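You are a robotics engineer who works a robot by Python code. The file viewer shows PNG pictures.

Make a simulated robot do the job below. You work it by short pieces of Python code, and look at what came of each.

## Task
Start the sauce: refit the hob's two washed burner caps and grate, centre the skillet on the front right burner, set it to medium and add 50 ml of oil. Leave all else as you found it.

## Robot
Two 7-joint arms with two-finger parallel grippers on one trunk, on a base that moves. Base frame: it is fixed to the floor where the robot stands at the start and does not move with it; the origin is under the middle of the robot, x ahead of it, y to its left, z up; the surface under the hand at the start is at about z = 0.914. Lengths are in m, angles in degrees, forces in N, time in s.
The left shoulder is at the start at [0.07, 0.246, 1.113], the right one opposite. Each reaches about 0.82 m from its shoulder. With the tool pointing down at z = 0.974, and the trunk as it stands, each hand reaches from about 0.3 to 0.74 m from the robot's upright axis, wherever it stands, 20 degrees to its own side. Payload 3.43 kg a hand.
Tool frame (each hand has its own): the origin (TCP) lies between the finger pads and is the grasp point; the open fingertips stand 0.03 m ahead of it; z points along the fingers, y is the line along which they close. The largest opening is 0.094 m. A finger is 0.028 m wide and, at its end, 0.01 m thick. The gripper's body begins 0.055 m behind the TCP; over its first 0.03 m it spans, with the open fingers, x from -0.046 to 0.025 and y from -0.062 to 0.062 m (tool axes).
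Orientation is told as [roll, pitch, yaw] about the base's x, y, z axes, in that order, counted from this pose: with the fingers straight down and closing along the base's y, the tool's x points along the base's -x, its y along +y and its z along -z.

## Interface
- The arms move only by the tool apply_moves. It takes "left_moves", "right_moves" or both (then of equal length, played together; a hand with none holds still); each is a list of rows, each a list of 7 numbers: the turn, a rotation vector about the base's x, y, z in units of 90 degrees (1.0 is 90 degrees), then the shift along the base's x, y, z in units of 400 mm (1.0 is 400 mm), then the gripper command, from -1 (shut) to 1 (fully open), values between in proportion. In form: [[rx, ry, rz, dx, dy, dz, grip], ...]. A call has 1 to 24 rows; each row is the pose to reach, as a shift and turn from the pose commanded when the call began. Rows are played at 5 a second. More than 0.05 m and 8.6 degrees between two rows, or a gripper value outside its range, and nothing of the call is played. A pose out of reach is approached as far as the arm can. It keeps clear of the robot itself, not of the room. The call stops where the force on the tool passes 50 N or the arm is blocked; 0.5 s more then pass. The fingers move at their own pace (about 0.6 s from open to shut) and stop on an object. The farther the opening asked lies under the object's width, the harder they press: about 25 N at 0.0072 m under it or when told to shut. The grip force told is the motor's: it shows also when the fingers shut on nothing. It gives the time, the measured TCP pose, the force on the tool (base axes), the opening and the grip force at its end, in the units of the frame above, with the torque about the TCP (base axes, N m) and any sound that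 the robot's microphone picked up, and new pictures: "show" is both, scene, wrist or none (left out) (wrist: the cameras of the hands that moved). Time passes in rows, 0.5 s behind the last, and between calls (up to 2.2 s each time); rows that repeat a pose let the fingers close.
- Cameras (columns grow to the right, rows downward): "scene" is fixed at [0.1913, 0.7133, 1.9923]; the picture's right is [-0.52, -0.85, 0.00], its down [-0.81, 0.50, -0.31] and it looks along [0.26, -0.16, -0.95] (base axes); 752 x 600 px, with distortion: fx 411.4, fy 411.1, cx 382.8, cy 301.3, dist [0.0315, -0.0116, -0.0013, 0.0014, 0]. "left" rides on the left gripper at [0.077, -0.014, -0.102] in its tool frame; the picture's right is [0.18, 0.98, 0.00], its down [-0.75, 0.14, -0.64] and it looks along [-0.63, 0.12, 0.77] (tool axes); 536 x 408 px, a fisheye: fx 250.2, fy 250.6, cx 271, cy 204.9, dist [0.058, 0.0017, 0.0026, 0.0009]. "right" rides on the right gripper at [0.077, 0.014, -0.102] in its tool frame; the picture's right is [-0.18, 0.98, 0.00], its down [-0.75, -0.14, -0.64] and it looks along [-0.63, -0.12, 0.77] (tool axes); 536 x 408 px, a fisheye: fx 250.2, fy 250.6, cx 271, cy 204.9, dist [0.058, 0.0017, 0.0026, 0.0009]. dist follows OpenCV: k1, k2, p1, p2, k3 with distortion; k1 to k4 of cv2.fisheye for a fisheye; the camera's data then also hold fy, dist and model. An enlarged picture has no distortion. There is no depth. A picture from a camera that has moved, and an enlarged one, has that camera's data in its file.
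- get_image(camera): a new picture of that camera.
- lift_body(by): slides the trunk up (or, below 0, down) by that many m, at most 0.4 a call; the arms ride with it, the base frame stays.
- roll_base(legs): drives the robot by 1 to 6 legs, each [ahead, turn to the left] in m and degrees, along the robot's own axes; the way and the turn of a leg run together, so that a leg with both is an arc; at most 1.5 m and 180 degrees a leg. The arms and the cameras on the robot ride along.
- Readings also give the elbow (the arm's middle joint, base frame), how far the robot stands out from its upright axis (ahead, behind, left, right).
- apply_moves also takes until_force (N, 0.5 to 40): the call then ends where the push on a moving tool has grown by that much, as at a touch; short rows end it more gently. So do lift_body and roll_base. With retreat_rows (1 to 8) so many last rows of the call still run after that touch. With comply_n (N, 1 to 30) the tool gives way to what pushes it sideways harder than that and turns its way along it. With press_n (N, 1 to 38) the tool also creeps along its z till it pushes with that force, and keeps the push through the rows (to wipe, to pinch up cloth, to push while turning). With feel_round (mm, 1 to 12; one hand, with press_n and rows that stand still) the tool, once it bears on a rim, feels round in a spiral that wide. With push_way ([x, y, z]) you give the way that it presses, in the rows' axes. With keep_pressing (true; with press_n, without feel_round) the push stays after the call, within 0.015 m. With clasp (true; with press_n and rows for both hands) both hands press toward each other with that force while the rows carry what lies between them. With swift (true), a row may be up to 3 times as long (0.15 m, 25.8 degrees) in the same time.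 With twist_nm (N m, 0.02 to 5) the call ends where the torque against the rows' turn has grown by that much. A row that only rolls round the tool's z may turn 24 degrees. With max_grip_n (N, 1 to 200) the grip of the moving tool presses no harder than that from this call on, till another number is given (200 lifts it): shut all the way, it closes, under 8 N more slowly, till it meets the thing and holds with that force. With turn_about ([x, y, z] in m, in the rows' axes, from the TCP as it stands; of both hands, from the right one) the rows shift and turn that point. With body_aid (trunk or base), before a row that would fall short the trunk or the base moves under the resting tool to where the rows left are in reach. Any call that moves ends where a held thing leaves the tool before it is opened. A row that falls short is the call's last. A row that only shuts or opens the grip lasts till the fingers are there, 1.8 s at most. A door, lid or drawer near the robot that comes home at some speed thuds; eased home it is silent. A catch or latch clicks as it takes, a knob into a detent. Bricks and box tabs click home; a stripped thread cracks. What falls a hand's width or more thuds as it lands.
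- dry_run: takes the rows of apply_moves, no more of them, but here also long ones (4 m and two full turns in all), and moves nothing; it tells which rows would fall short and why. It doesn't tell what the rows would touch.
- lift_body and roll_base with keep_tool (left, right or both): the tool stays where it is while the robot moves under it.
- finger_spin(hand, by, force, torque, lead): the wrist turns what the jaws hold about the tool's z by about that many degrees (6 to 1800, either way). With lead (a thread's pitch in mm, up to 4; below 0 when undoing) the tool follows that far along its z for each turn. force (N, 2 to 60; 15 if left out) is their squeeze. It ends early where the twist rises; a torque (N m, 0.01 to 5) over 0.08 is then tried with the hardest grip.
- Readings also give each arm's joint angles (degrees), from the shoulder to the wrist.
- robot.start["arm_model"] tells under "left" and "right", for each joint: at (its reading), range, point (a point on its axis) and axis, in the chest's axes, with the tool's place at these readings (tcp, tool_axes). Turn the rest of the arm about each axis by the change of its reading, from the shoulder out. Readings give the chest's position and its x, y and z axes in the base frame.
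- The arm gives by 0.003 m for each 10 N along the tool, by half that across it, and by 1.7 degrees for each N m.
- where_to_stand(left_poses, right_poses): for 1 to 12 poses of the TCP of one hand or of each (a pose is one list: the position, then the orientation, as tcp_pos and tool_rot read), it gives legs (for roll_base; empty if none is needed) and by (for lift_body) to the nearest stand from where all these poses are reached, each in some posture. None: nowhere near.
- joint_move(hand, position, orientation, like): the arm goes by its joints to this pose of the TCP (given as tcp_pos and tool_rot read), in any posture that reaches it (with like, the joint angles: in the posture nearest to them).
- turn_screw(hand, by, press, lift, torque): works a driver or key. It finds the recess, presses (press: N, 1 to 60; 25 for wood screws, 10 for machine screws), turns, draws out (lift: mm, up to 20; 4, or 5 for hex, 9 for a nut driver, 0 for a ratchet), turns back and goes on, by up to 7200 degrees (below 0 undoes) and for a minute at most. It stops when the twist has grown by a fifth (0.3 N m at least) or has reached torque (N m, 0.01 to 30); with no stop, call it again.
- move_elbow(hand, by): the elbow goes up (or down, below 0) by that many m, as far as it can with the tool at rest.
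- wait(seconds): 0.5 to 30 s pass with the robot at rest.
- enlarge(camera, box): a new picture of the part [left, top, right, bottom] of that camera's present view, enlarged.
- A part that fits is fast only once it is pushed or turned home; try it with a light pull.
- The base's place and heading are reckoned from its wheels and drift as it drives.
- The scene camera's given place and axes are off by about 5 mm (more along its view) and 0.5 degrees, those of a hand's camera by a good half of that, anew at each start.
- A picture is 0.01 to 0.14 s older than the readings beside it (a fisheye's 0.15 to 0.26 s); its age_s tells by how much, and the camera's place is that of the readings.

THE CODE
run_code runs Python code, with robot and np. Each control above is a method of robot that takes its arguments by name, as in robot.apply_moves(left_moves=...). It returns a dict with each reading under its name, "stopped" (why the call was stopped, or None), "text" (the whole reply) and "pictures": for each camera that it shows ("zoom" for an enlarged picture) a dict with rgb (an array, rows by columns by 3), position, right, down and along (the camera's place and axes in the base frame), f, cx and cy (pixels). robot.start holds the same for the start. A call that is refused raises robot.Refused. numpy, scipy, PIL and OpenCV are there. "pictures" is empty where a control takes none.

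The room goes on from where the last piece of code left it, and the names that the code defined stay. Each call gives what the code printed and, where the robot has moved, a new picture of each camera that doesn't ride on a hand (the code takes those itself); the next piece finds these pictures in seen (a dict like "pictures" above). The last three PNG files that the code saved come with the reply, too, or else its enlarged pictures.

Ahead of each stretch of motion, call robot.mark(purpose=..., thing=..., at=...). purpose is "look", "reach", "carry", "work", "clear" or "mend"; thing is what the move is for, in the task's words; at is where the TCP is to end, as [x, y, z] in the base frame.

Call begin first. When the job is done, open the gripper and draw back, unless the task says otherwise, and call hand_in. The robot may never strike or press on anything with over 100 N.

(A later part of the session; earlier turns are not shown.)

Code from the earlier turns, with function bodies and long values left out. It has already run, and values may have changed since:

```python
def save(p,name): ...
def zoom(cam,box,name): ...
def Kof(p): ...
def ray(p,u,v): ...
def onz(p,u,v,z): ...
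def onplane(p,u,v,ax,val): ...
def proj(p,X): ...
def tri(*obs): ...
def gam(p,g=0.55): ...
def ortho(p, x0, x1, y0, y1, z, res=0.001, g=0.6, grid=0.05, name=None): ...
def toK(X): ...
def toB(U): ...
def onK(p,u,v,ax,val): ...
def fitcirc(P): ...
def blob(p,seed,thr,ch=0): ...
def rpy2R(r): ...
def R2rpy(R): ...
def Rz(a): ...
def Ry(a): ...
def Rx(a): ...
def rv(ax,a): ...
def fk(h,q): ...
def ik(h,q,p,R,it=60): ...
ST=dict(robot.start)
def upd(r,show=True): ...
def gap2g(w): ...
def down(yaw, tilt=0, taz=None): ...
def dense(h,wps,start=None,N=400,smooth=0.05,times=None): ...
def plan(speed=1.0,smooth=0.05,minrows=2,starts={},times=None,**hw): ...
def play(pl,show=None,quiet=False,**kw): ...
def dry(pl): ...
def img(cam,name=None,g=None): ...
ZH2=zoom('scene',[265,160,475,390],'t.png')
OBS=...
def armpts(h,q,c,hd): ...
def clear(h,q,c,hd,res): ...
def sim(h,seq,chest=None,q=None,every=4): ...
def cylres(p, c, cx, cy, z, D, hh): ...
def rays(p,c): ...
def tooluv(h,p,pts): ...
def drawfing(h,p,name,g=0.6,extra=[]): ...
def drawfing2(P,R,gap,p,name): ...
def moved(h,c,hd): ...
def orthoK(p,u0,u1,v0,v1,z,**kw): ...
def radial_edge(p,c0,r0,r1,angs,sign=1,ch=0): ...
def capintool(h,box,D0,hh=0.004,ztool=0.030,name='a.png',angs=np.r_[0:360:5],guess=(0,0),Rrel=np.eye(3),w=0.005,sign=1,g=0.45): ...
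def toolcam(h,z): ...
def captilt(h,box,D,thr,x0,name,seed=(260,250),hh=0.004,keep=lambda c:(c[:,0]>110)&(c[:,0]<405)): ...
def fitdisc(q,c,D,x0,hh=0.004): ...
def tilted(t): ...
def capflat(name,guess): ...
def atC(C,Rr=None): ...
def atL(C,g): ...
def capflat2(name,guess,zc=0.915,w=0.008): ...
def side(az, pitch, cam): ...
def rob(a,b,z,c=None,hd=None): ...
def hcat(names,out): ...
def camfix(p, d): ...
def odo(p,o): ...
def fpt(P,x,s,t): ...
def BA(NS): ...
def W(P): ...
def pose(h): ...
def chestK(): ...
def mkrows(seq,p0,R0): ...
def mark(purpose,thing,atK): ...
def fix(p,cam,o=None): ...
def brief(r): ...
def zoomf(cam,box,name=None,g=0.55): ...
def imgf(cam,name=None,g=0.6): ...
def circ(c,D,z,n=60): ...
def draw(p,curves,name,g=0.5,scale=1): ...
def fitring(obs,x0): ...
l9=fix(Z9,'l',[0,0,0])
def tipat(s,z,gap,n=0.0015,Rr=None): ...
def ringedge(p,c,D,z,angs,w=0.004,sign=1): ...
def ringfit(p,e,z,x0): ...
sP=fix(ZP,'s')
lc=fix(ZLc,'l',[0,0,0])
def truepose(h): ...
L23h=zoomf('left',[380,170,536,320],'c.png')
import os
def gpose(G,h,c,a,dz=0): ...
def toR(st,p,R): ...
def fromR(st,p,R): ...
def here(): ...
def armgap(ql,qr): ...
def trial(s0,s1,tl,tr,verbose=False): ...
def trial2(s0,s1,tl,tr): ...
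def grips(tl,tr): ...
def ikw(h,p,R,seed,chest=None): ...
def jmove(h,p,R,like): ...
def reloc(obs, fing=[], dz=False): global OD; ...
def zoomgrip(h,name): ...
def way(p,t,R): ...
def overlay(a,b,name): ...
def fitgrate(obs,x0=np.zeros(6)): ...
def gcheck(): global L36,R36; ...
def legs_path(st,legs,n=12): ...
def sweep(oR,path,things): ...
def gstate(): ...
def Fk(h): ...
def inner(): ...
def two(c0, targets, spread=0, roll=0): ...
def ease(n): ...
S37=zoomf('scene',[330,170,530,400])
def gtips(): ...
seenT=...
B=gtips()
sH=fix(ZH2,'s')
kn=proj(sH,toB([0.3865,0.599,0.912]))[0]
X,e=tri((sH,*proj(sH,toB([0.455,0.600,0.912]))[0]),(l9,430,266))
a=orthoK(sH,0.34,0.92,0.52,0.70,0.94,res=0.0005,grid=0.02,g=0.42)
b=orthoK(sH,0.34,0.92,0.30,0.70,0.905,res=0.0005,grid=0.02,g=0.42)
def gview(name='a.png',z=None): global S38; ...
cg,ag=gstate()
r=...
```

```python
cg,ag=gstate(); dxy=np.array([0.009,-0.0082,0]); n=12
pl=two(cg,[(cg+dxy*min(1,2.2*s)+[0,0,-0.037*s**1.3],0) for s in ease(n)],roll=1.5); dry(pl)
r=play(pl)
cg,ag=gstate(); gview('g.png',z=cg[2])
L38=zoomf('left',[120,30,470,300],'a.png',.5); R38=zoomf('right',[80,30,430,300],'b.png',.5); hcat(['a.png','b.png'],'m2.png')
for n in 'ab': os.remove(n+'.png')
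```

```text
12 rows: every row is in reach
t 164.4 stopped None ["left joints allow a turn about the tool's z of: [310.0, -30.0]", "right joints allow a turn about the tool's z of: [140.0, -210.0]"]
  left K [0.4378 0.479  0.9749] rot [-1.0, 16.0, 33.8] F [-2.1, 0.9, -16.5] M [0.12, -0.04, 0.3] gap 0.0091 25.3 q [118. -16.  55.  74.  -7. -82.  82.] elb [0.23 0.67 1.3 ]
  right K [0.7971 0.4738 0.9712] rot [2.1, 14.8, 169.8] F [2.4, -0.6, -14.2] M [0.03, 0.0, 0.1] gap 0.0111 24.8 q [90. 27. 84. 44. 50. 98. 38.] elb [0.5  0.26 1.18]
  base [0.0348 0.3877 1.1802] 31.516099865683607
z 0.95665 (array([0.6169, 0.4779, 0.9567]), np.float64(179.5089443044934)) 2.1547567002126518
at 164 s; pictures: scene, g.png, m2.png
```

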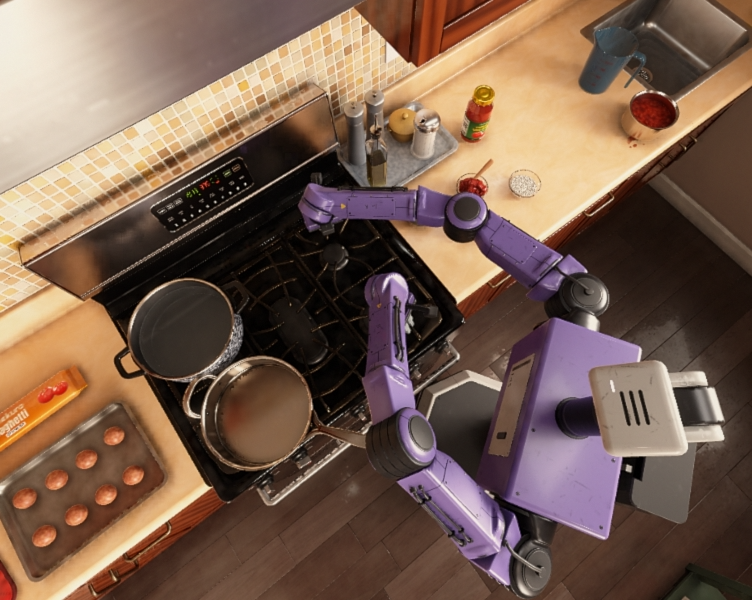

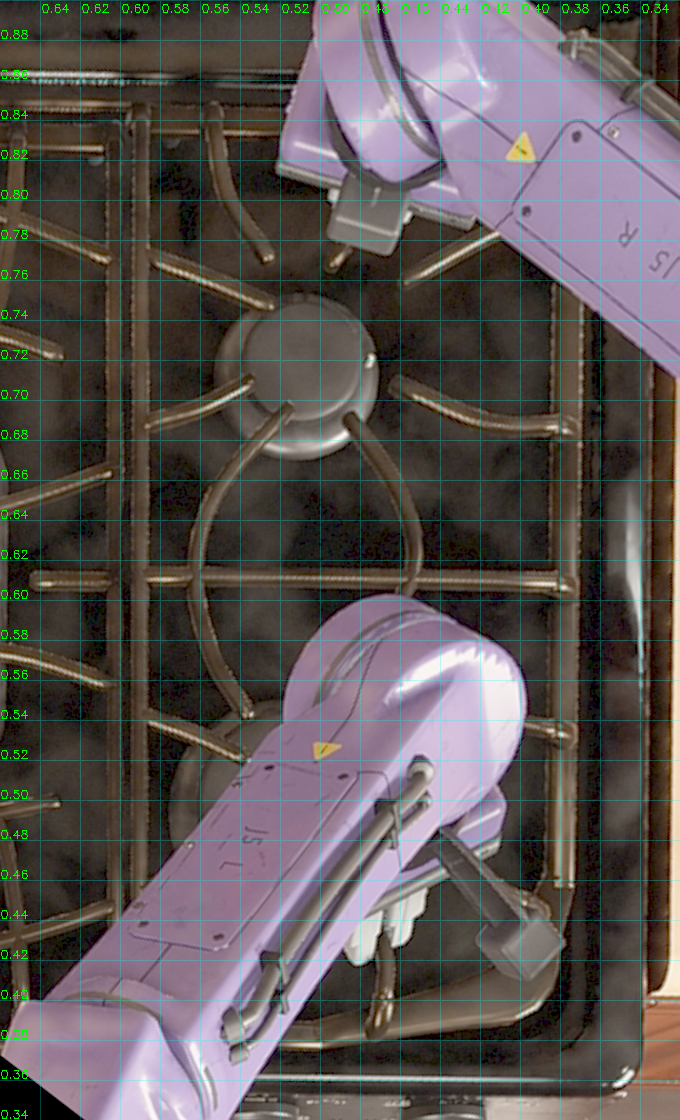

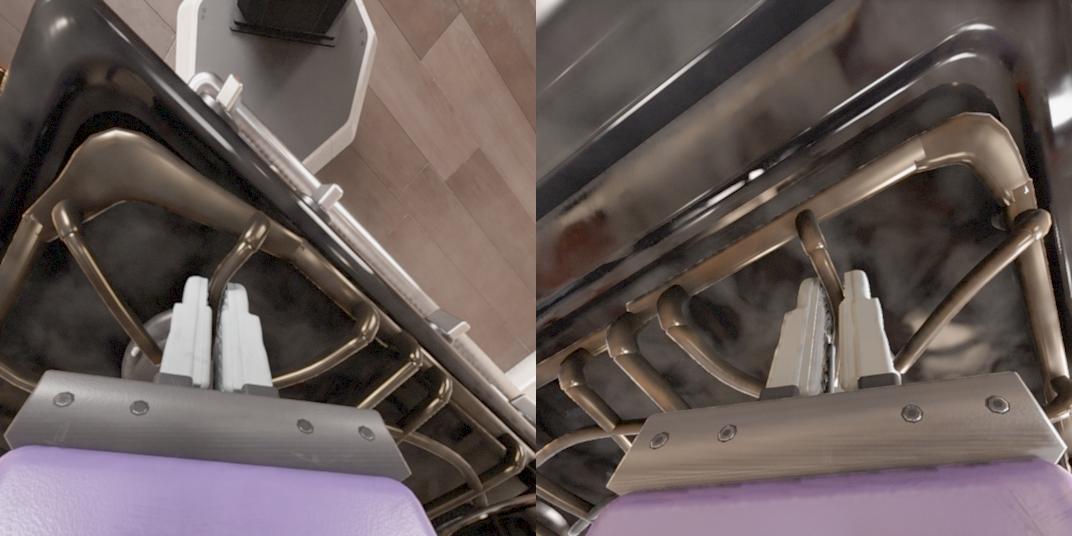

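```python
cg,ag=gstate(); dxy=np.array([0.0012,0.0008,0])
pl=two(cg,[(cg+dxy*min(1,3*s)+[0,0,-0.024*s],0) for s in np.linspace(0.1,1,10)])
r=play(pl,until_force=12)
cg,ag=gstate(); gview('g.png',z=0.941)
L38=zoomf('left',[120,30,470,300],'a.png',.5); R38=zoomf('right',[80,30,430,300],'b.png',.5); hcat(['a.png','b.png'],'m2.png')
for n in 'ab': os.remove(n+'.png')
```

```text
t 166.8 stopped stopped in row 10 (right hand): the force on the tool changed by as much as was asked; the commanded pose now lies on the row's line, as far along as the tool got ["left joints allow a turn about the tool's z of: [310.0, -20.0]", "right joints allow a turn about the tool's z of: [140.0, -210.0]"]
  left K [0.4385 0.4786 0.9614] rot [-1.0, 16.0, 33.7] F [-0.7, -1.6, -14.0] M [0.09, -0.1, 0.3] gap 0.0091 25.3 q [117. -16.  53.  74.  -8. -80.  80.] elb [0.23 0.67 1.29]
  right K [0.7975 0.4742 0.9597] rot [1.9, 15.1, 169.8] F [0.3, -0.8, -11.3] M [0.01, -0.15, 0.12] gap 0.0111 24.6 q [89. 27. 84. 43. 50. 96. 38.] elb [0.5  0.27 1.17]
  base [0.0341 0.3876 1.1816] 31.516099865683607
z 0.941 (array([0.6175, 0.4779, 0.9442]), np.float64(179.6269526314355)) 0.5413565301026061
at 167 s; pictures: scene, g.png, m2.png
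```

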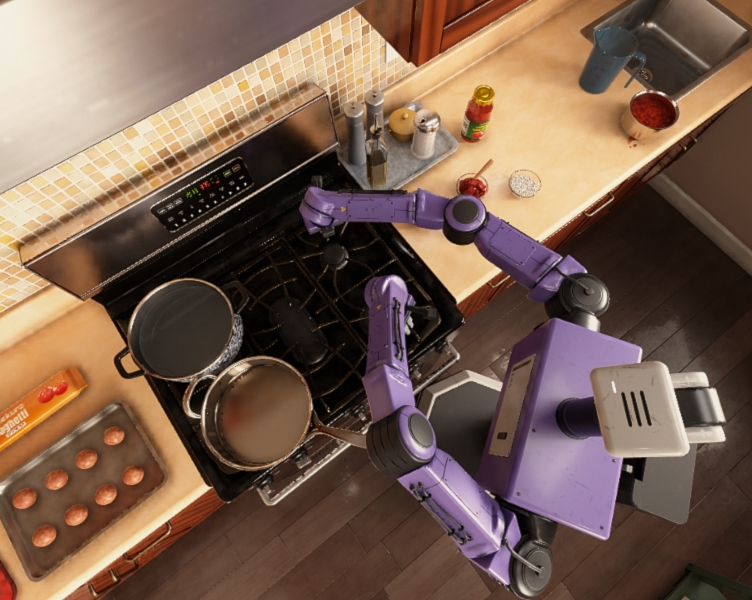

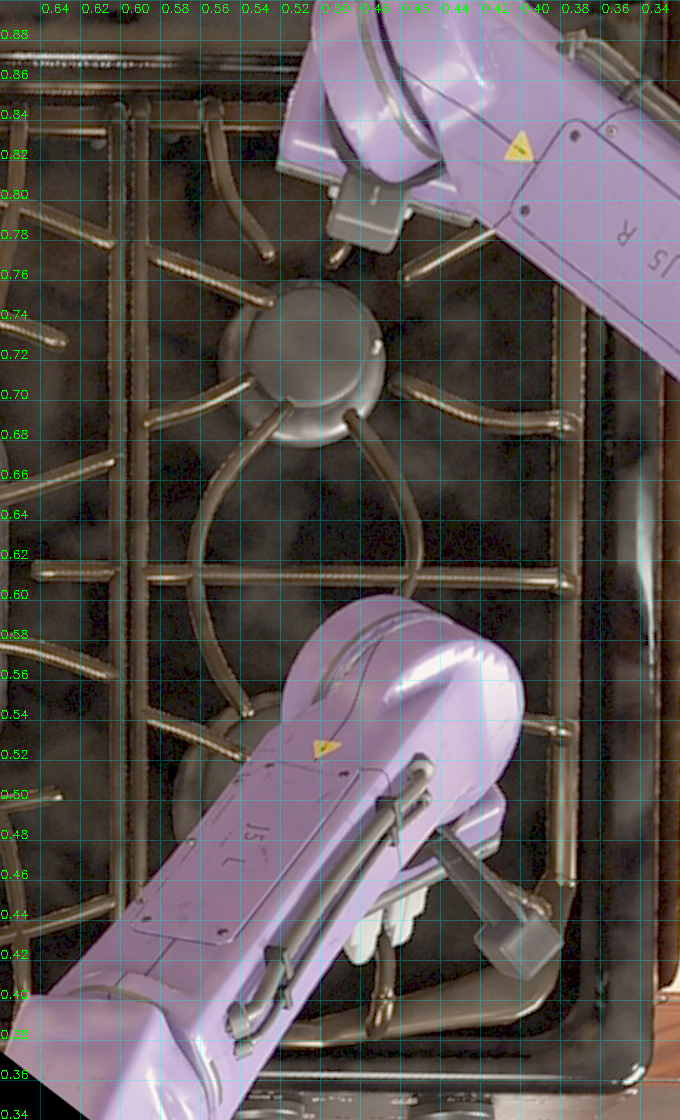

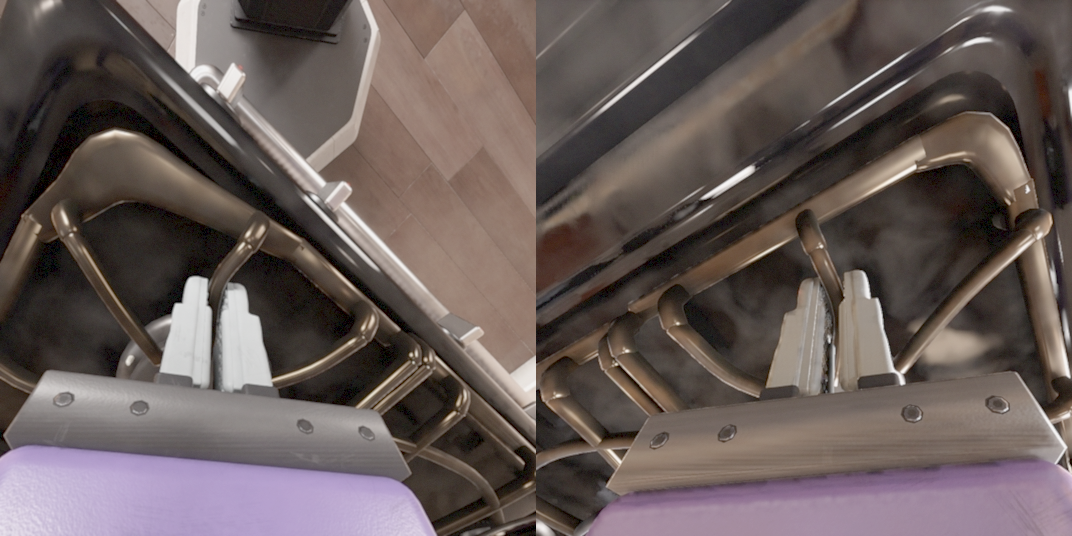

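```python
mark('clear','grate',pose('right')[0]+[0,0,0.05])
pl={}
for h in('left','right'):
    p,R=pose(h); q=p-[0,0,0.007]; o=gap2g(0.024)
    pl[h]=[(p-[0,0,0.004],R,-1),(q,R,-1),(q,R,o),(q-R[:,2]*0.012,R,o),(q-R[:,2]*0.035,R,o),(q-R[:,2]*0.055,R,gap2g(0.03))]
r=play(pl)
pan_s=[(270,148),(360,166),(424,230),(446,330),(420,420),(345,485),(255,503),(160,470),(104,390),(100,305),(135,225),(190,172)]
pan_l=[(226,328),(250,280),(310,225),(400,175),(500,146),(255,362),(330,362),(400,342),(480,303)]
pan_h=[(60,262),(110,258),(160,266),(191,295),(170,327),(120,352)]
PANx=fitring([(sP,pan_s),(lc,pan_l),(L23h,pan_h)],[0.48,0.875,1.01,0.25])
print('handle hole',[ (toK(X),e) for X,e in [tri((sP,683,434),(L23h,502,142))]],'root',[(toK(X),e) for X,e in [tri((sP,466,375),(L23h,180,240))]])
orthoK(sP,0.18,0.68,0.62,1.08,PANx[2],res=0.0006,grid=0.05,name='a.png',g=0.6)
L39=imgf('left','b.png',0.5); R39=imgf('right','c.png',0.5)
```

```text
t 168.9 stopped None ["left joints allow a turn about the tool's z of: [310.0, -30.0]", "right joints allow a turn about the tool's z of: [140.0, -210.0]"]
  left K [0.4497 0.4858 1.0067] rot [-1.2, 15.9, 33.8] F [-0.3, -0.1, 0.3] M [0.03, 0.0, -0.02] gap 0.03 0.1 q [120. -16.  55.  70.  -2. -88.  81.] elb [0.22 0.67 1.3 ]
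  right K [0.7819 0.4786 1.0055] rot [1.9, 15.0, 169.3] F [-0.2, -0.9, 0.0] M [0.06, 0.01, 0.0] gap 0.0302 0.0 q [ 94.  28.  82.  49.  50. 102.  39.] elb [0.51 0.26 1.19]
  base [0.0296 0.3867 1.1824] 31.516099865683607
[0.483  0.8857 1.0143 0.2536] 0.004995326658831119
handle hole [(array([0.2376, 0.6982, 1.0537]), [0.0042, 0.0042])] root [(array([0.3618, 0.7967, 1.0077]), [0.0009, 0.0009])]
at 169 s; pictures: scene, a.png, b.png, c.png
```

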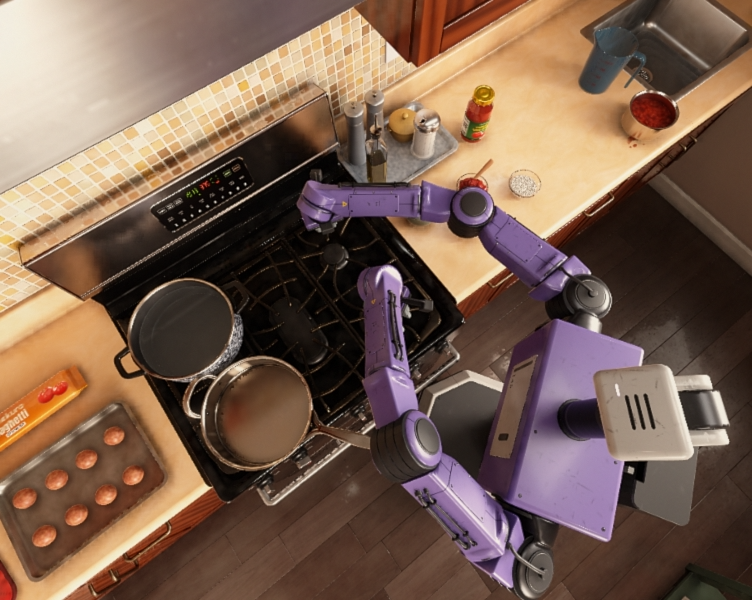

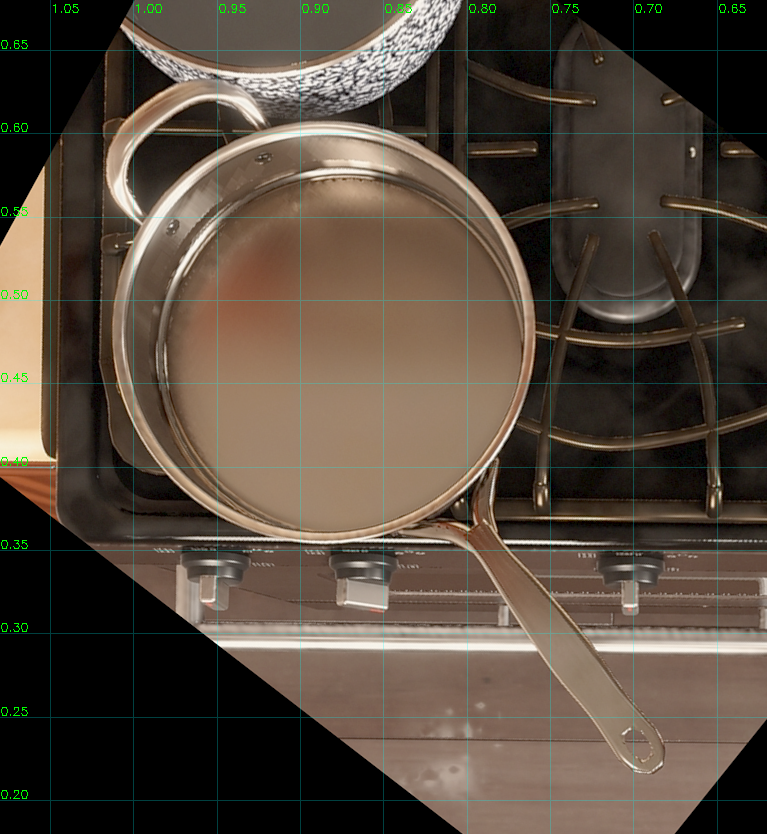

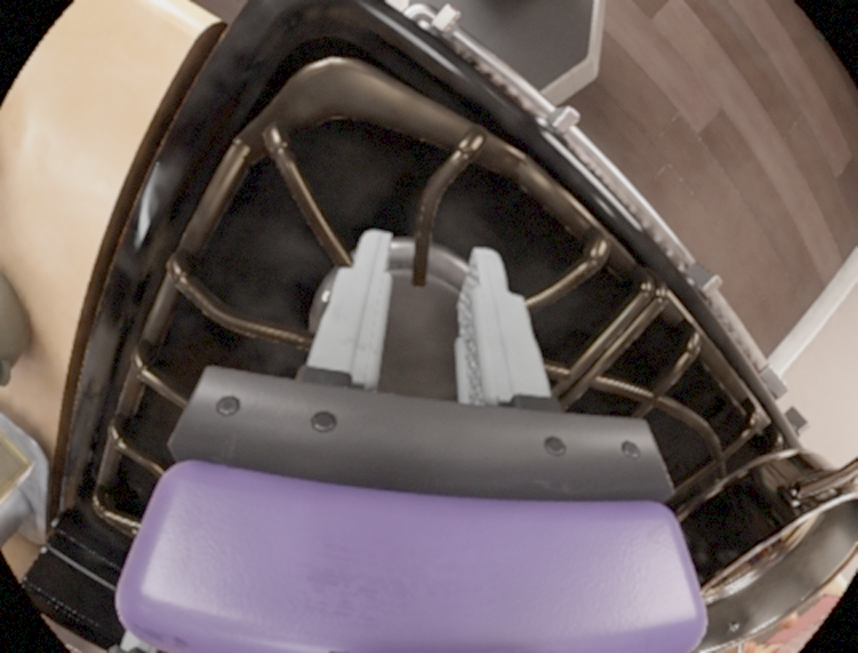

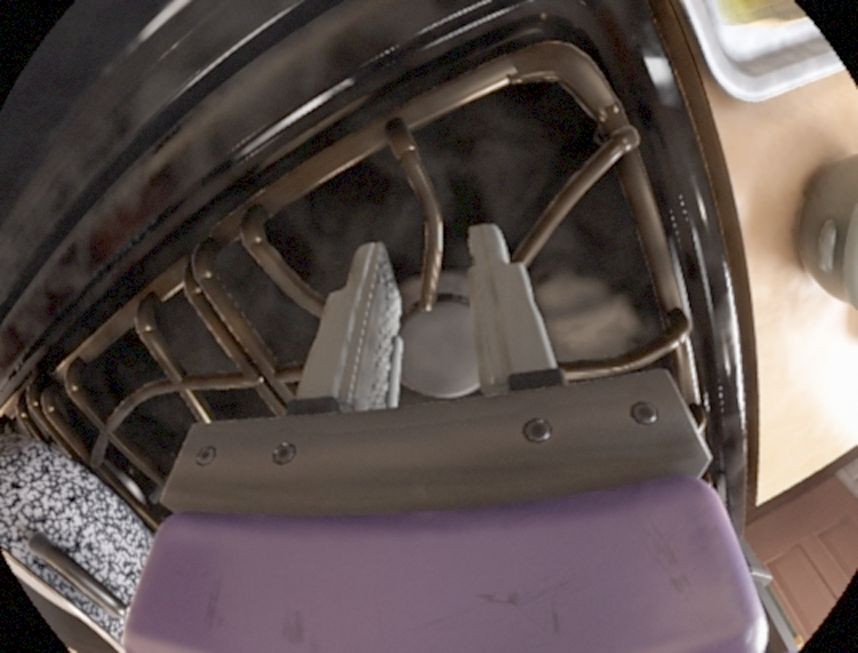

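```python
PC=np.array([0.481,0.8855,1.014]); RW=0.1215
def rimpt(az,dz=-0.018): return PC+Rz(az)@[RW,0,0]+[0,0,dz]
OBS['pot']=[(0.615,0.86),(0.78,1.03),(0.9,1.11)]; OBS['pothandle']=[(0.67,0.79),(0.73,0.79),(1.03,1.1)]
gL=(rimpt(110),rv(Rz(110)@[0,1,0],2)@down(20,7,20)); gR=(rimpt(267),rv(Rz(267)@[0,1,0],3)@down(177,8,-3))
print(gL[1][:,2],gR[1][:,2]); go=gap2g(0.045)
pl=plan(left=[([0.445,0.62,1.085],down(24,10,200),go),([0.43,0.93,1.095],down(20,4,20)),(gL[0]-gL[1][:,2]*0.07,gL[1])],
        right=[([0.70,0.51,1.06],down(166,10,-10),go),([0.51,0.70,1.085],down(175,8,-3)),(gR[0]-gR[1][:,2]*0.07,gR[1])],smooth=0.08,times=[1.5,3.2,1])
sim('left',pl['left']); sim('right',pl['right']); dry(pl)
def gaps(pl):
    ql,qr=np.array(ST['left_joint angles'],float),np.array(ST['right_joint angles'],float); o=[]
    for a,b in zip(pl['left'],pl['right']):
        ql=sim('left',[a],q=ql,every=0); qr=sim('right',[b],q=qr,every=0); o.append(armgap(ql,qr))
    print('arm gaps',np.round(o,2))
gaps(pl)
FBc=np.array([0.505,0.5092,1.014])
def panpose(g,c,a): return (c+Rz(a)@(g[0]-PC),Rz(a)@g[1],-1)
keys=[(PC,0),(PC+[-0.01,0,0.03],2),(PC+[-0.04,-0.04,0.035],12),(np.array([0.47,0.68,1.05]),26),(FBc+[0,0,0.03],35),(FBc,35)]
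full={'left':pl['left'][::3]+[panpose(gL,*k) for k in keys],'right':pl['right'][::3]+[panpose(gR,*k) for k in keys]}; dry(full)
for c,a in keys: print('handle end in robot axes',toR(here(),c+Rz(217+a)@[0.325,0,0.04],np.eye(3))[0])
print('chest corners',[toR(here(),onK(fix(seen['scene'],'s'),*q,2,1.27),np.eye(3))[0] for q in[(555,320),(514,497),(644,350)]],[toR(here(),onK(fix(seen['scene'],'s'),*q,2,z),np.eye(3))[0] for q in[(516,350),(481,480)] for z in(1.0,1.05)])
```

```text
[ 0.1264  0.0091 -0.9919] [ 0.1417  0.0445 -0.9889]
0 [0.449 0.503 1.016] [122. -14.  55.  71.  -3. -88.  80.] err 0.000 elb [0.22 0.68 1.31] {}
4 [0.443 0.666 1.085] [130.   7.  51.  80.  -9. -93.  70.] err 0.000 elb [0.15 0.76 1.36] {}
8 [0.434 0.853 1.092] [128.  25.  46.  76. -22. -92.  50.] err 0.000 elb [0.1  0.84 1.34] {}
12 [0.431 0.999 1.065] [117.  31.  47.  56. -27. -90.  28.] err 0.000 elb [0.1  0.87 1.28] {}
0 [0.772 0.483 1.012] [ 95.  30.  83.  52.  50. 103.  40.] err 0.000 elb [0.51 0.25 1.2 ] {}
4 [0.672 0.54  1.063] [100.  32.  85.  72.  52. 112.  47.] err 0.000 elb [0.5  0.24 1.23] {}
8 [0.557 0.653 1.079] [101.  14.  88.  70.  53. 116.  55.] err 0.000 elb [0.48 0.32 1.24] {}
12 [0.465 0.761 1.065] [ 99.  -8.  90.  52.  53. 112.  58.] err 0.000 elb [0.42 0.42 1.22] {}
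13 rows: every row is in reach
arm gaps [0.1  0.11 0.11 0.11 0.11 0.1  0.1  0.1  0.11 0.12 0.11 0.11 0.11]
11 rows: every row is in reach
handle end in robot axes [0.322  0.1582 1.054 ]
handle end in robot axes [0.3148 0.1521 1.084 ]
handle end in robot axes [0.2806 0.0784 1.089 ]
handle end in robot axes [ 0.2516 -0.1499  1.09  ]
handle end in robot axes [ 0.2221 -0.3551  1.084 ]
handle end in robot axes [ 0.2221 -0.3551  1.054 ]
chest corners [array([ 0.1357, -0.1621,  1.27  ]), array([0.1283, 0.1492, 1.27  ]), array([-0.0231, -0.1639,  1.27  ])] [array([ 0.1219, -0.1648,  1.    ]), array([ 0.1339, -0.1497,  1.05  ]), array([0.1183, 0.147 , 1.    ]), array([0.1305, 0.1465, 1.05  ])]
at 169 s; pictures: scene
```

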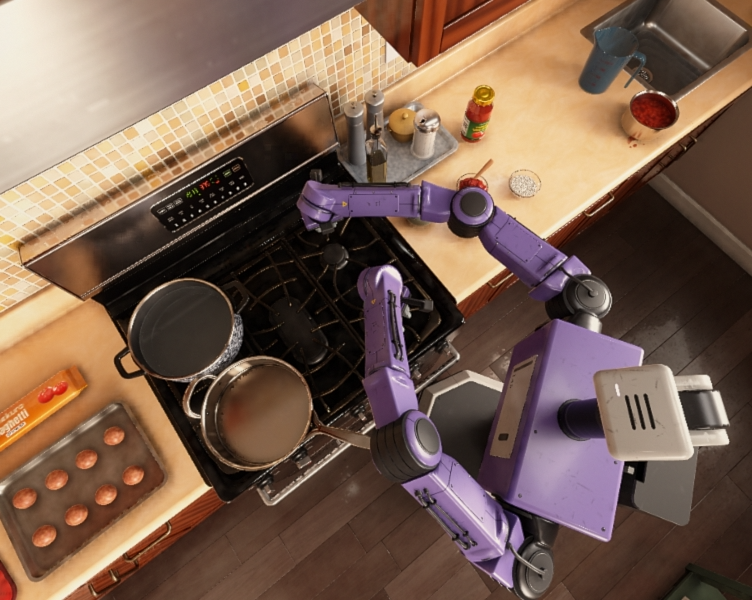

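```python
mark('reach','skillet',gR[0])
r=play(pl)
L40=imgf('left'); R40=imgf('right')
cur=[circ(PC,0.252,1.014,120)]
draw(L40,cur,'a.png',scale=1.5,g=0.7); draw(R40,cur,'b.png',scale=1.5,g=0.7)
S40=zoomf('scene',[265,160,475,390]); orthoK(S40,0.34,0.90,0.32,0.66,0.941,res=0.0006,grid=0,name='c.png',g=0.45);
```

```text
t 172.1 stopped None ["left joints allow a turn about the tool's z of: [210.0, -170.0]", "right joints allow a turn about the tool's z of: [120.0, -230.0]"]
  left K [0.431  1.0011 1.0659] rot [-2.2, -6.8, 27.1] F [0.4, -0.5, 0.4] M [0.03, -0.01, -0.02] gap 0.0454 0.1 q [117.  31.  48.  55. -27. -91.  28.] elb [0.1  0.87 1.28]
  right K [0.4641 0.7625 1.0665] rot [-3.1, 8.1, -176.3] F [0.2, 0.1, -0.1] M [0.01, -0.03, -0.04] gap 0.0452 0.2 q [ 99.  -8.  90.  52.  53. 112.  58.] elb [0.42 0.42 1.23]
  base [0.0291 0.3867 1.1826] 31.516099865683607
at 172 s; pictures: scene, a.png, b.png, c.png
```

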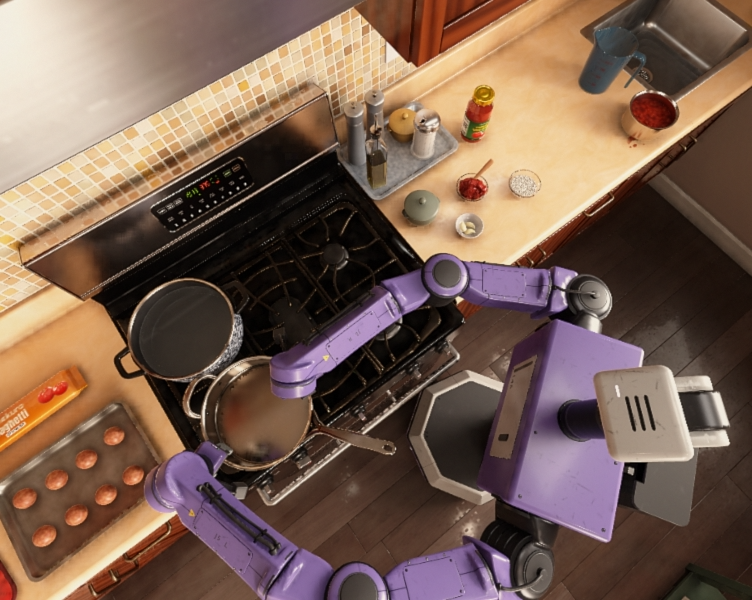

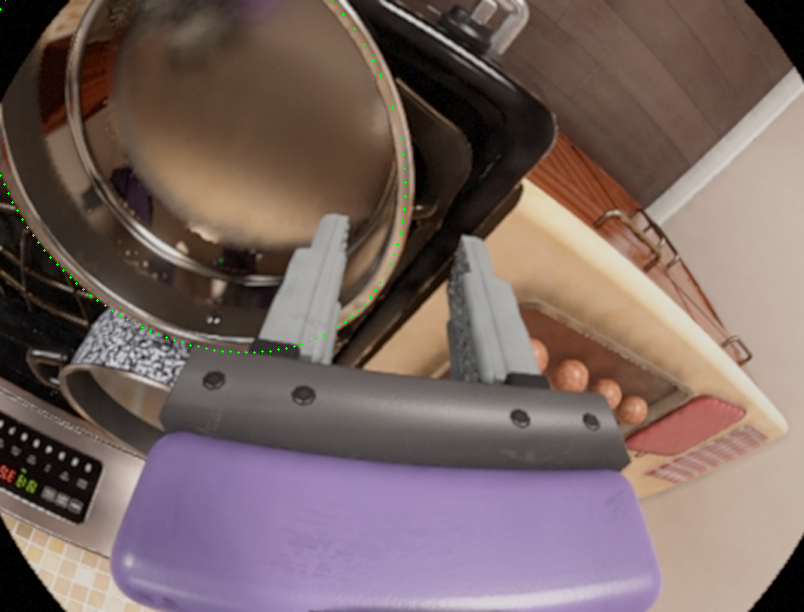

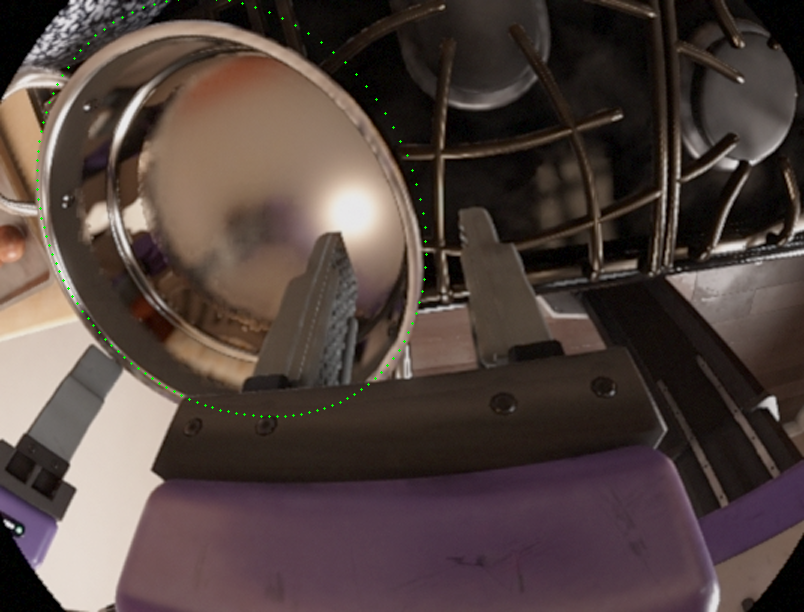

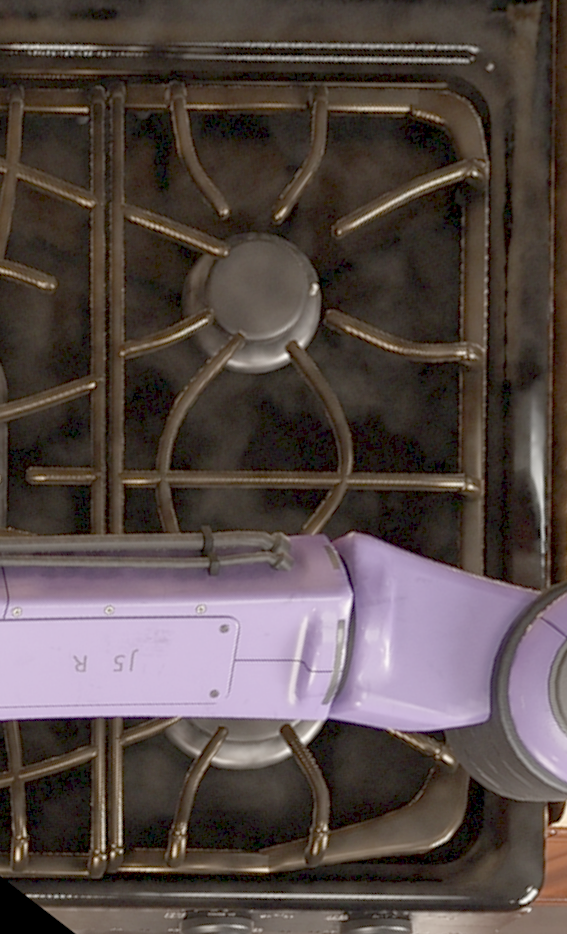

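```python
import inspect
print(PC, gL, gR, keys, go)
print(pose('left'), pose('right'))
```

```text
[0.481  0.8855 1.014 ] (array([0.4394, 0.9997, 0.996 ]), array([[-0.9312, -0.3418,  0.1264],
       [-0.3435,  0.9391,  0.0091],
       [-0.1218, -0.0349, -0.9919]])) (array([0.4746, 0.7642, 0.996 ]), array([[ 0.9885, -0.0523,  0.1417],
       [-0.0591, -0.9973,  0.0445],
       [ 0.139 , -0.0523, -0.9889]])) [(array([0.481 , 0.8855, 1.014 ]), 0), (array([0.471 , 0.8855, 1.044 ]), 2), (array([0.441 , 0.8455, 1.049 ]), 12), (array([0.47, 0.68, 1.05]), 26), (array([0.505 , 0.5092, 1.044 ]), 35), (array([0.505 , 0.5092, 1.014 ]), 35)] -0.042553191489361764
(array([0.431 , 1.0011, 1.0659]), array([[-0.933 , -0.3378,  0.1243],
       [-0.3399,  0.9405,  0.0044],
       [-0.1184, -0.0381, -0.9922]])) (array([0.4641, 0.7625, 1.0665]), array([[ 0.9883, -0.0513,  0.1436],
       [-0.0584, -0.9972,  0.0457],
       [ 0.1409, -0.0535, -0.9886]]))
at 172 s; pictures: none, as the robot has not moved
```

```python
rp=[(x/1.5,y/1.5) for x,y in [(190,20),(290,48),(370,120),(412,200),(422,260),(400,350),(170,398),(80,320),(38,200),(60,85),(120,35)]]
lp=[(x/1.5,y/1.5) for x,y in [(412,190),(390,80),(345,5),(385,280),(200,343),(90,295),(10,185)]]
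x=fitring([(R40,rp),(L40,lp),(sP,pan_s)],[.481,.8855,1.01,.252])
x2=fitring([(R40,rp),(L40,lp)],[.481,.8855,1.01,.252])
L41=imgf('left',None,0.7) if False else None
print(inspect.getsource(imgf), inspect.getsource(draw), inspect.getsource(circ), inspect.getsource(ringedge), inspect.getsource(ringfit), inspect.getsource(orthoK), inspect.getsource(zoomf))
draw(L40,[circ(x[:2],x[3],x[2])],'a.png',1.8)
draw(R40,[circ(x[:2],x[3],x[2])],'b.png',1.8)
```

```text
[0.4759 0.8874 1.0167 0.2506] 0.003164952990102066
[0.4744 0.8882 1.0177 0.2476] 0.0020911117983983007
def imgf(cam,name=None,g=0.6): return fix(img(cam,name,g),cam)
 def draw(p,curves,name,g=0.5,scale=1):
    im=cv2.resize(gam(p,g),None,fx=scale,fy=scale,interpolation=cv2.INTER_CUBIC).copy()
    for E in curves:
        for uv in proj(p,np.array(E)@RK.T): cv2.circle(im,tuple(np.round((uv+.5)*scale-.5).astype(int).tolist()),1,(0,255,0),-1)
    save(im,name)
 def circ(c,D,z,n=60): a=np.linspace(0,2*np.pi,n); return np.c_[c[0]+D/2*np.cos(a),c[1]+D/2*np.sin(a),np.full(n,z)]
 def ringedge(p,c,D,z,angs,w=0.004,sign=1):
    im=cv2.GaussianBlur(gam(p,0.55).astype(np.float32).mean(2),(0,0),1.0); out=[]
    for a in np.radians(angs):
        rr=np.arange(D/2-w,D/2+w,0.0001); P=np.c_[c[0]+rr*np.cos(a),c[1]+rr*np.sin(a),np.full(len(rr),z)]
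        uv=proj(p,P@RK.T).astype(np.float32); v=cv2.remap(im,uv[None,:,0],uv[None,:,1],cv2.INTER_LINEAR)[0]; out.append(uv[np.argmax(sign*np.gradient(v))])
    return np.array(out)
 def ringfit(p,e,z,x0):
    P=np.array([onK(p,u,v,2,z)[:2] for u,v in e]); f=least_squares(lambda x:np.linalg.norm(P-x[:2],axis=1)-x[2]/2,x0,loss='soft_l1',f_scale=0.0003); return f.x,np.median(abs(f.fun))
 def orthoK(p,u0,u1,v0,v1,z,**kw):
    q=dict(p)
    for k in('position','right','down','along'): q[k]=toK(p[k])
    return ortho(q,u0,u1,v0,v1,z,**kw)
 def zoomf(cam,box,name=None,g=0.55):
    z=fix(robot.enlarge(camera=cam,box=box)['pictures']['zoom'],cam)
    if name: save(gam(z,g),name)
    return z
at 172 s; pictures: a.png, b.png
```

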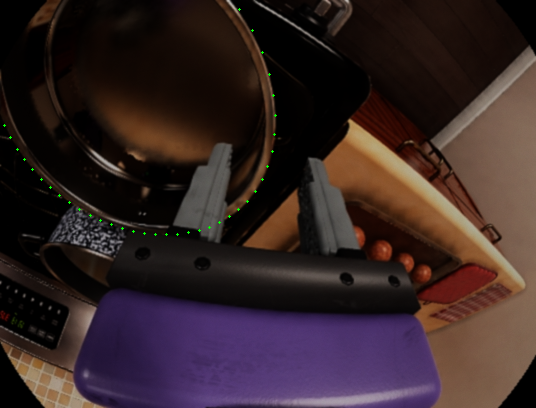

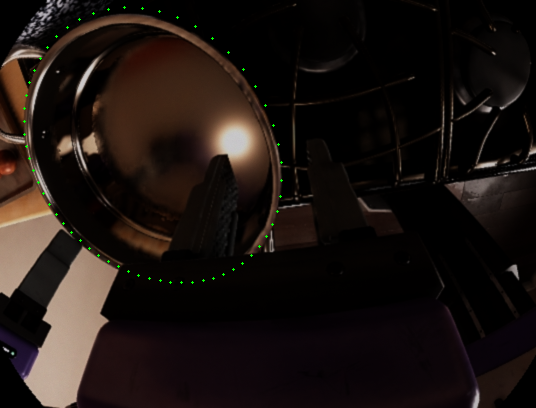

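```python
draw(L40,[],'a.png',0.5,2)
draw(R40,[],'b.png',0.5,2)
```

```text
at 172 s; pictures: a.png, b.png
```

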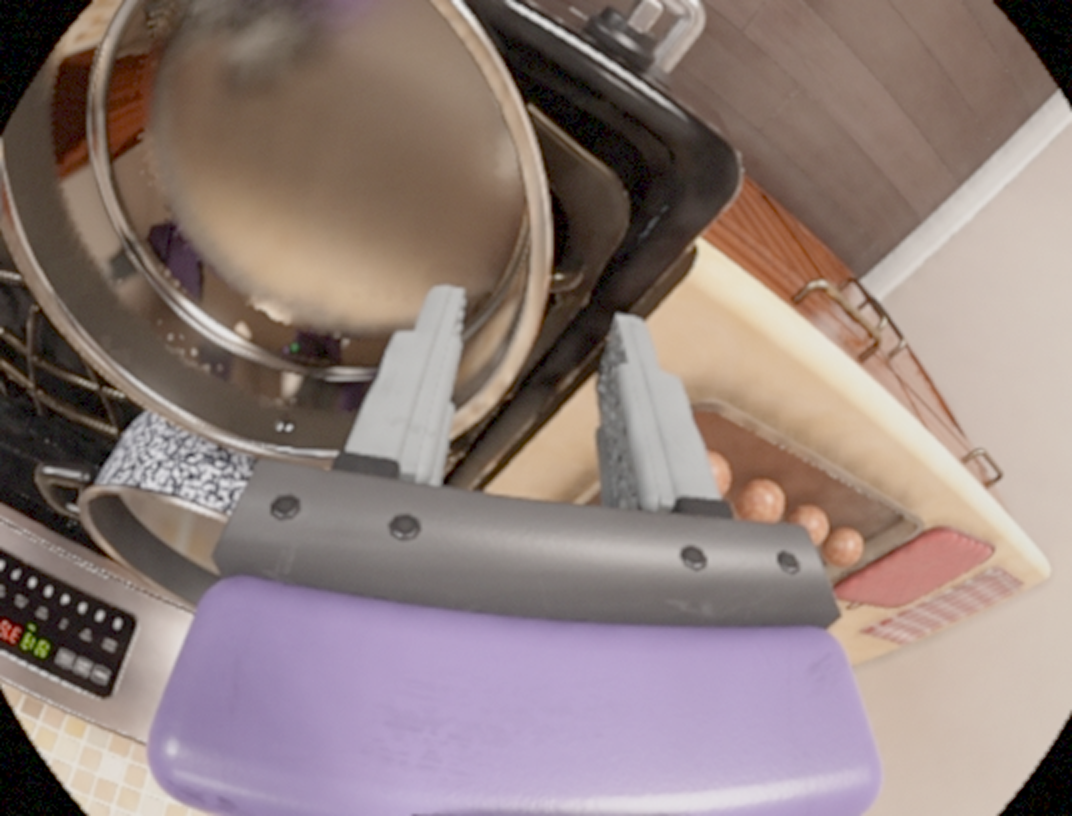

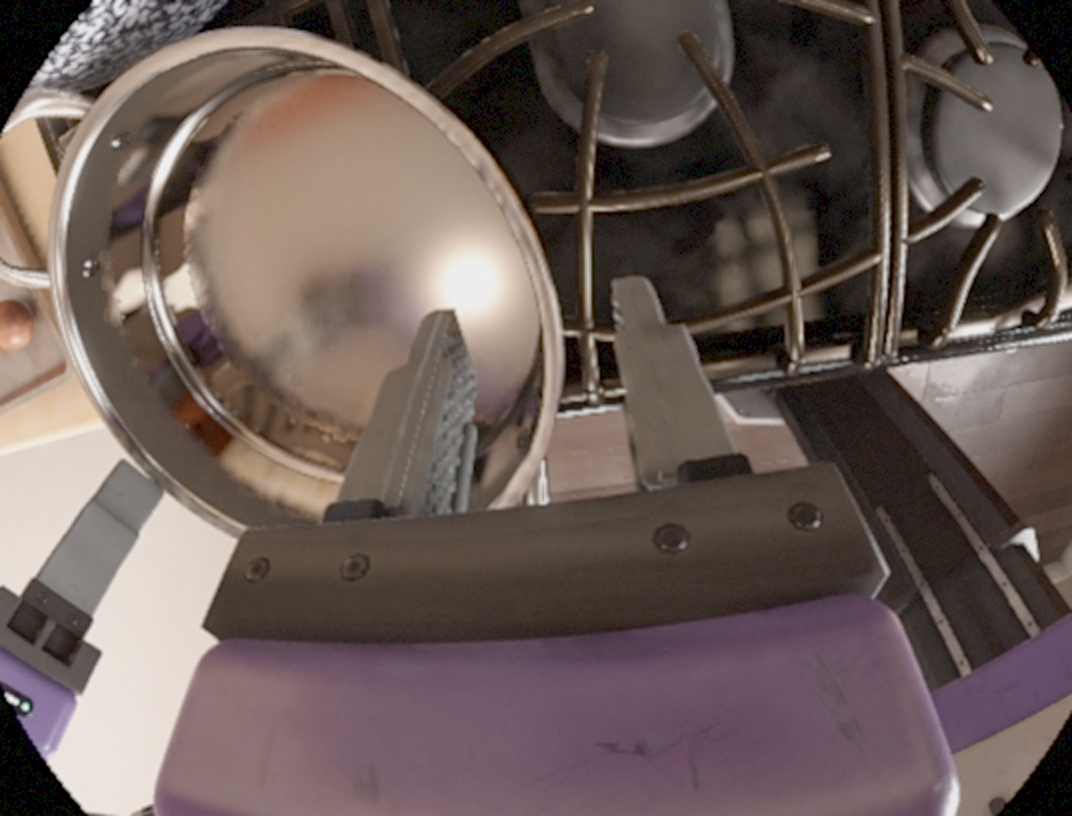

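```python
h2=lambda L:[((x+.5)/2-.5,(y+.5)/2-.5) for x,y in L]
rp=h2([(250,26),(330,40),(410,80),(480,143),(535,228),(561,315),(561,400),(540,470),(222,531),(160,488),(105,420),(68,350),(49,270),(55,190),(100,97),(170,42)])
lp=h2([(465,3),(515,85),(545,175),(553,260),(540,340),(500,410),(310,459),(230,450),(150,412),(80,355),(25,283)])
x=fitring([(R40,rp),(L40,lp),(sP,pan_s)],[.481,.8855,1.01,.252])
x2=fitring([(R40,rp),(L40,lp)],[.481,.8855,1.01,.252])
x3=fitring([(R40,rp),(sP,pan_s)],[.481,.8855,1.01,.252])
x4=fitring([(L40,lp),(sP,pan_s)],[.481,.8855,1.01,.252])
for p,c in((R40,rp),(L40,lp),(sP,pan_s)): print(ringfit(p,c,x[2],[.48,.885,.25]))
```

```text
[0.4743 0.8872 1.0175 0.2509] 0.003047795669259291
[0.4723 0.8875 1.0185 0.249 ] 0.001858396310764102
[0.4747 0.8857 1.0199 0.2493] 0.0028951245866754524
[0.4784 0.8858 1.0129 0.2557] 0.00251341051155469
(array([0.4718, 0.8883, 0.2512]), np.float64(0.00029731812140598723))
(array([0.4749, 0.8882, 0.2487]), np.float64(0.00044819721967898074))
(array([0.4781, 0.8847, 0.2534]), np.float64(0.0017183442912431512))
at 172 s; pictures: none, as the robot has not moved
```

```python
PC=np.array([0.4735,0.8882,1.017])
az=lambda a:np.array([np.cos(np.radians(a)),np.sin(np.radians(a)),0])
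gL=(np.array([0.4749,0.8882,1.002])+0.1218*az(110),gL[1])
gR=(np.array([0.4718,0.8883,1.002])+0.123*az(267),gR[1])
print(gL[0],gR[0])
mark('reach','skillet',gR[0])
pl=plan(left=[(gL[0],gL[1],go)],right=[(gR[0],gR[1],go)],speed=0.4)
r=play(pl)
if not r['stopped']:
    F0={h:Fk(h) for h in('left','right')}
    r=play({'left':[(gL[0],gL[1],-1)]*2,'right':[(gR[0],gR[1],-1)]*2})
    print(Fk('left'),Fk('right'))
L41=imgf('left','a.png'); R41=imgf('right','b.png')
```

```text
[0.4332 1.0027 1.002 ] [0.4654 0.7655 1.002 ]
t 173.6 stopped None ["left joints allow a turn about the tool's z of: [210.0, -170.0]", "right joints allow a turn about the tool's z of: [120.0, -230.0]"]
  left K [0.4323 1.001  1.0014] rot [-1.8, -7.0, 27.6] F [0.5, -0.1, -0.3] M [-0.03, -0.04, 0.02] gap 0.0454 0.0 q [112.  31.  46.  57. -31. -81.  25.] elb [0.11 0.87 1.26]
  right K [0.4667 0.7657 1.0016] rot [-3.2, 8.1, -176.3] F [-0.1, 0.2, 0.9] M [0.04, -0.01, 0.04] gap 0.0452 0.0 q [ 92.  -8.  88.  53.  51. 105.  62.] elb [0.42 0.42 1.19]
  base [0.0301 0.3855 1.1813] 31.516099865683607
t 174.2 stopped None ["left joints allow a turn about the tool's z of: [210.0, -170.0]", "right joints allow a turn about the tool's z of: [120.0, -240.0]"]
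  left K [0.4363 0.9975 1.0028] rot [-2.3, -7.2, 27.5] F [3.1, -15.4, 0.7] M [0.02, -0.03, 0.33] gap 0.0113 24.9 q [112.  31.  46.  56. -30. -81.  25.] elb [0.1  0.87 1.26]
  right K [0.4657 0.7683 1.0019] rot [-2.9, 7.8, -176.9] F [-1.8, 12.4, 0.4] M [-0.03, -0.01, -0.52] gap 0.0128 25.4 q [ 92.  -9.  88.  51.  52. 106.  62.] elb [0.42 0.42 1.19]
  base [0.0302 0.3851 1.1812] 31.516099865683607
[  1.1772 -15.6647   0.7   ] [-0.2571 12.5273  0.4   ]
at 174 s; pictures: scene, a.png, b.png
```

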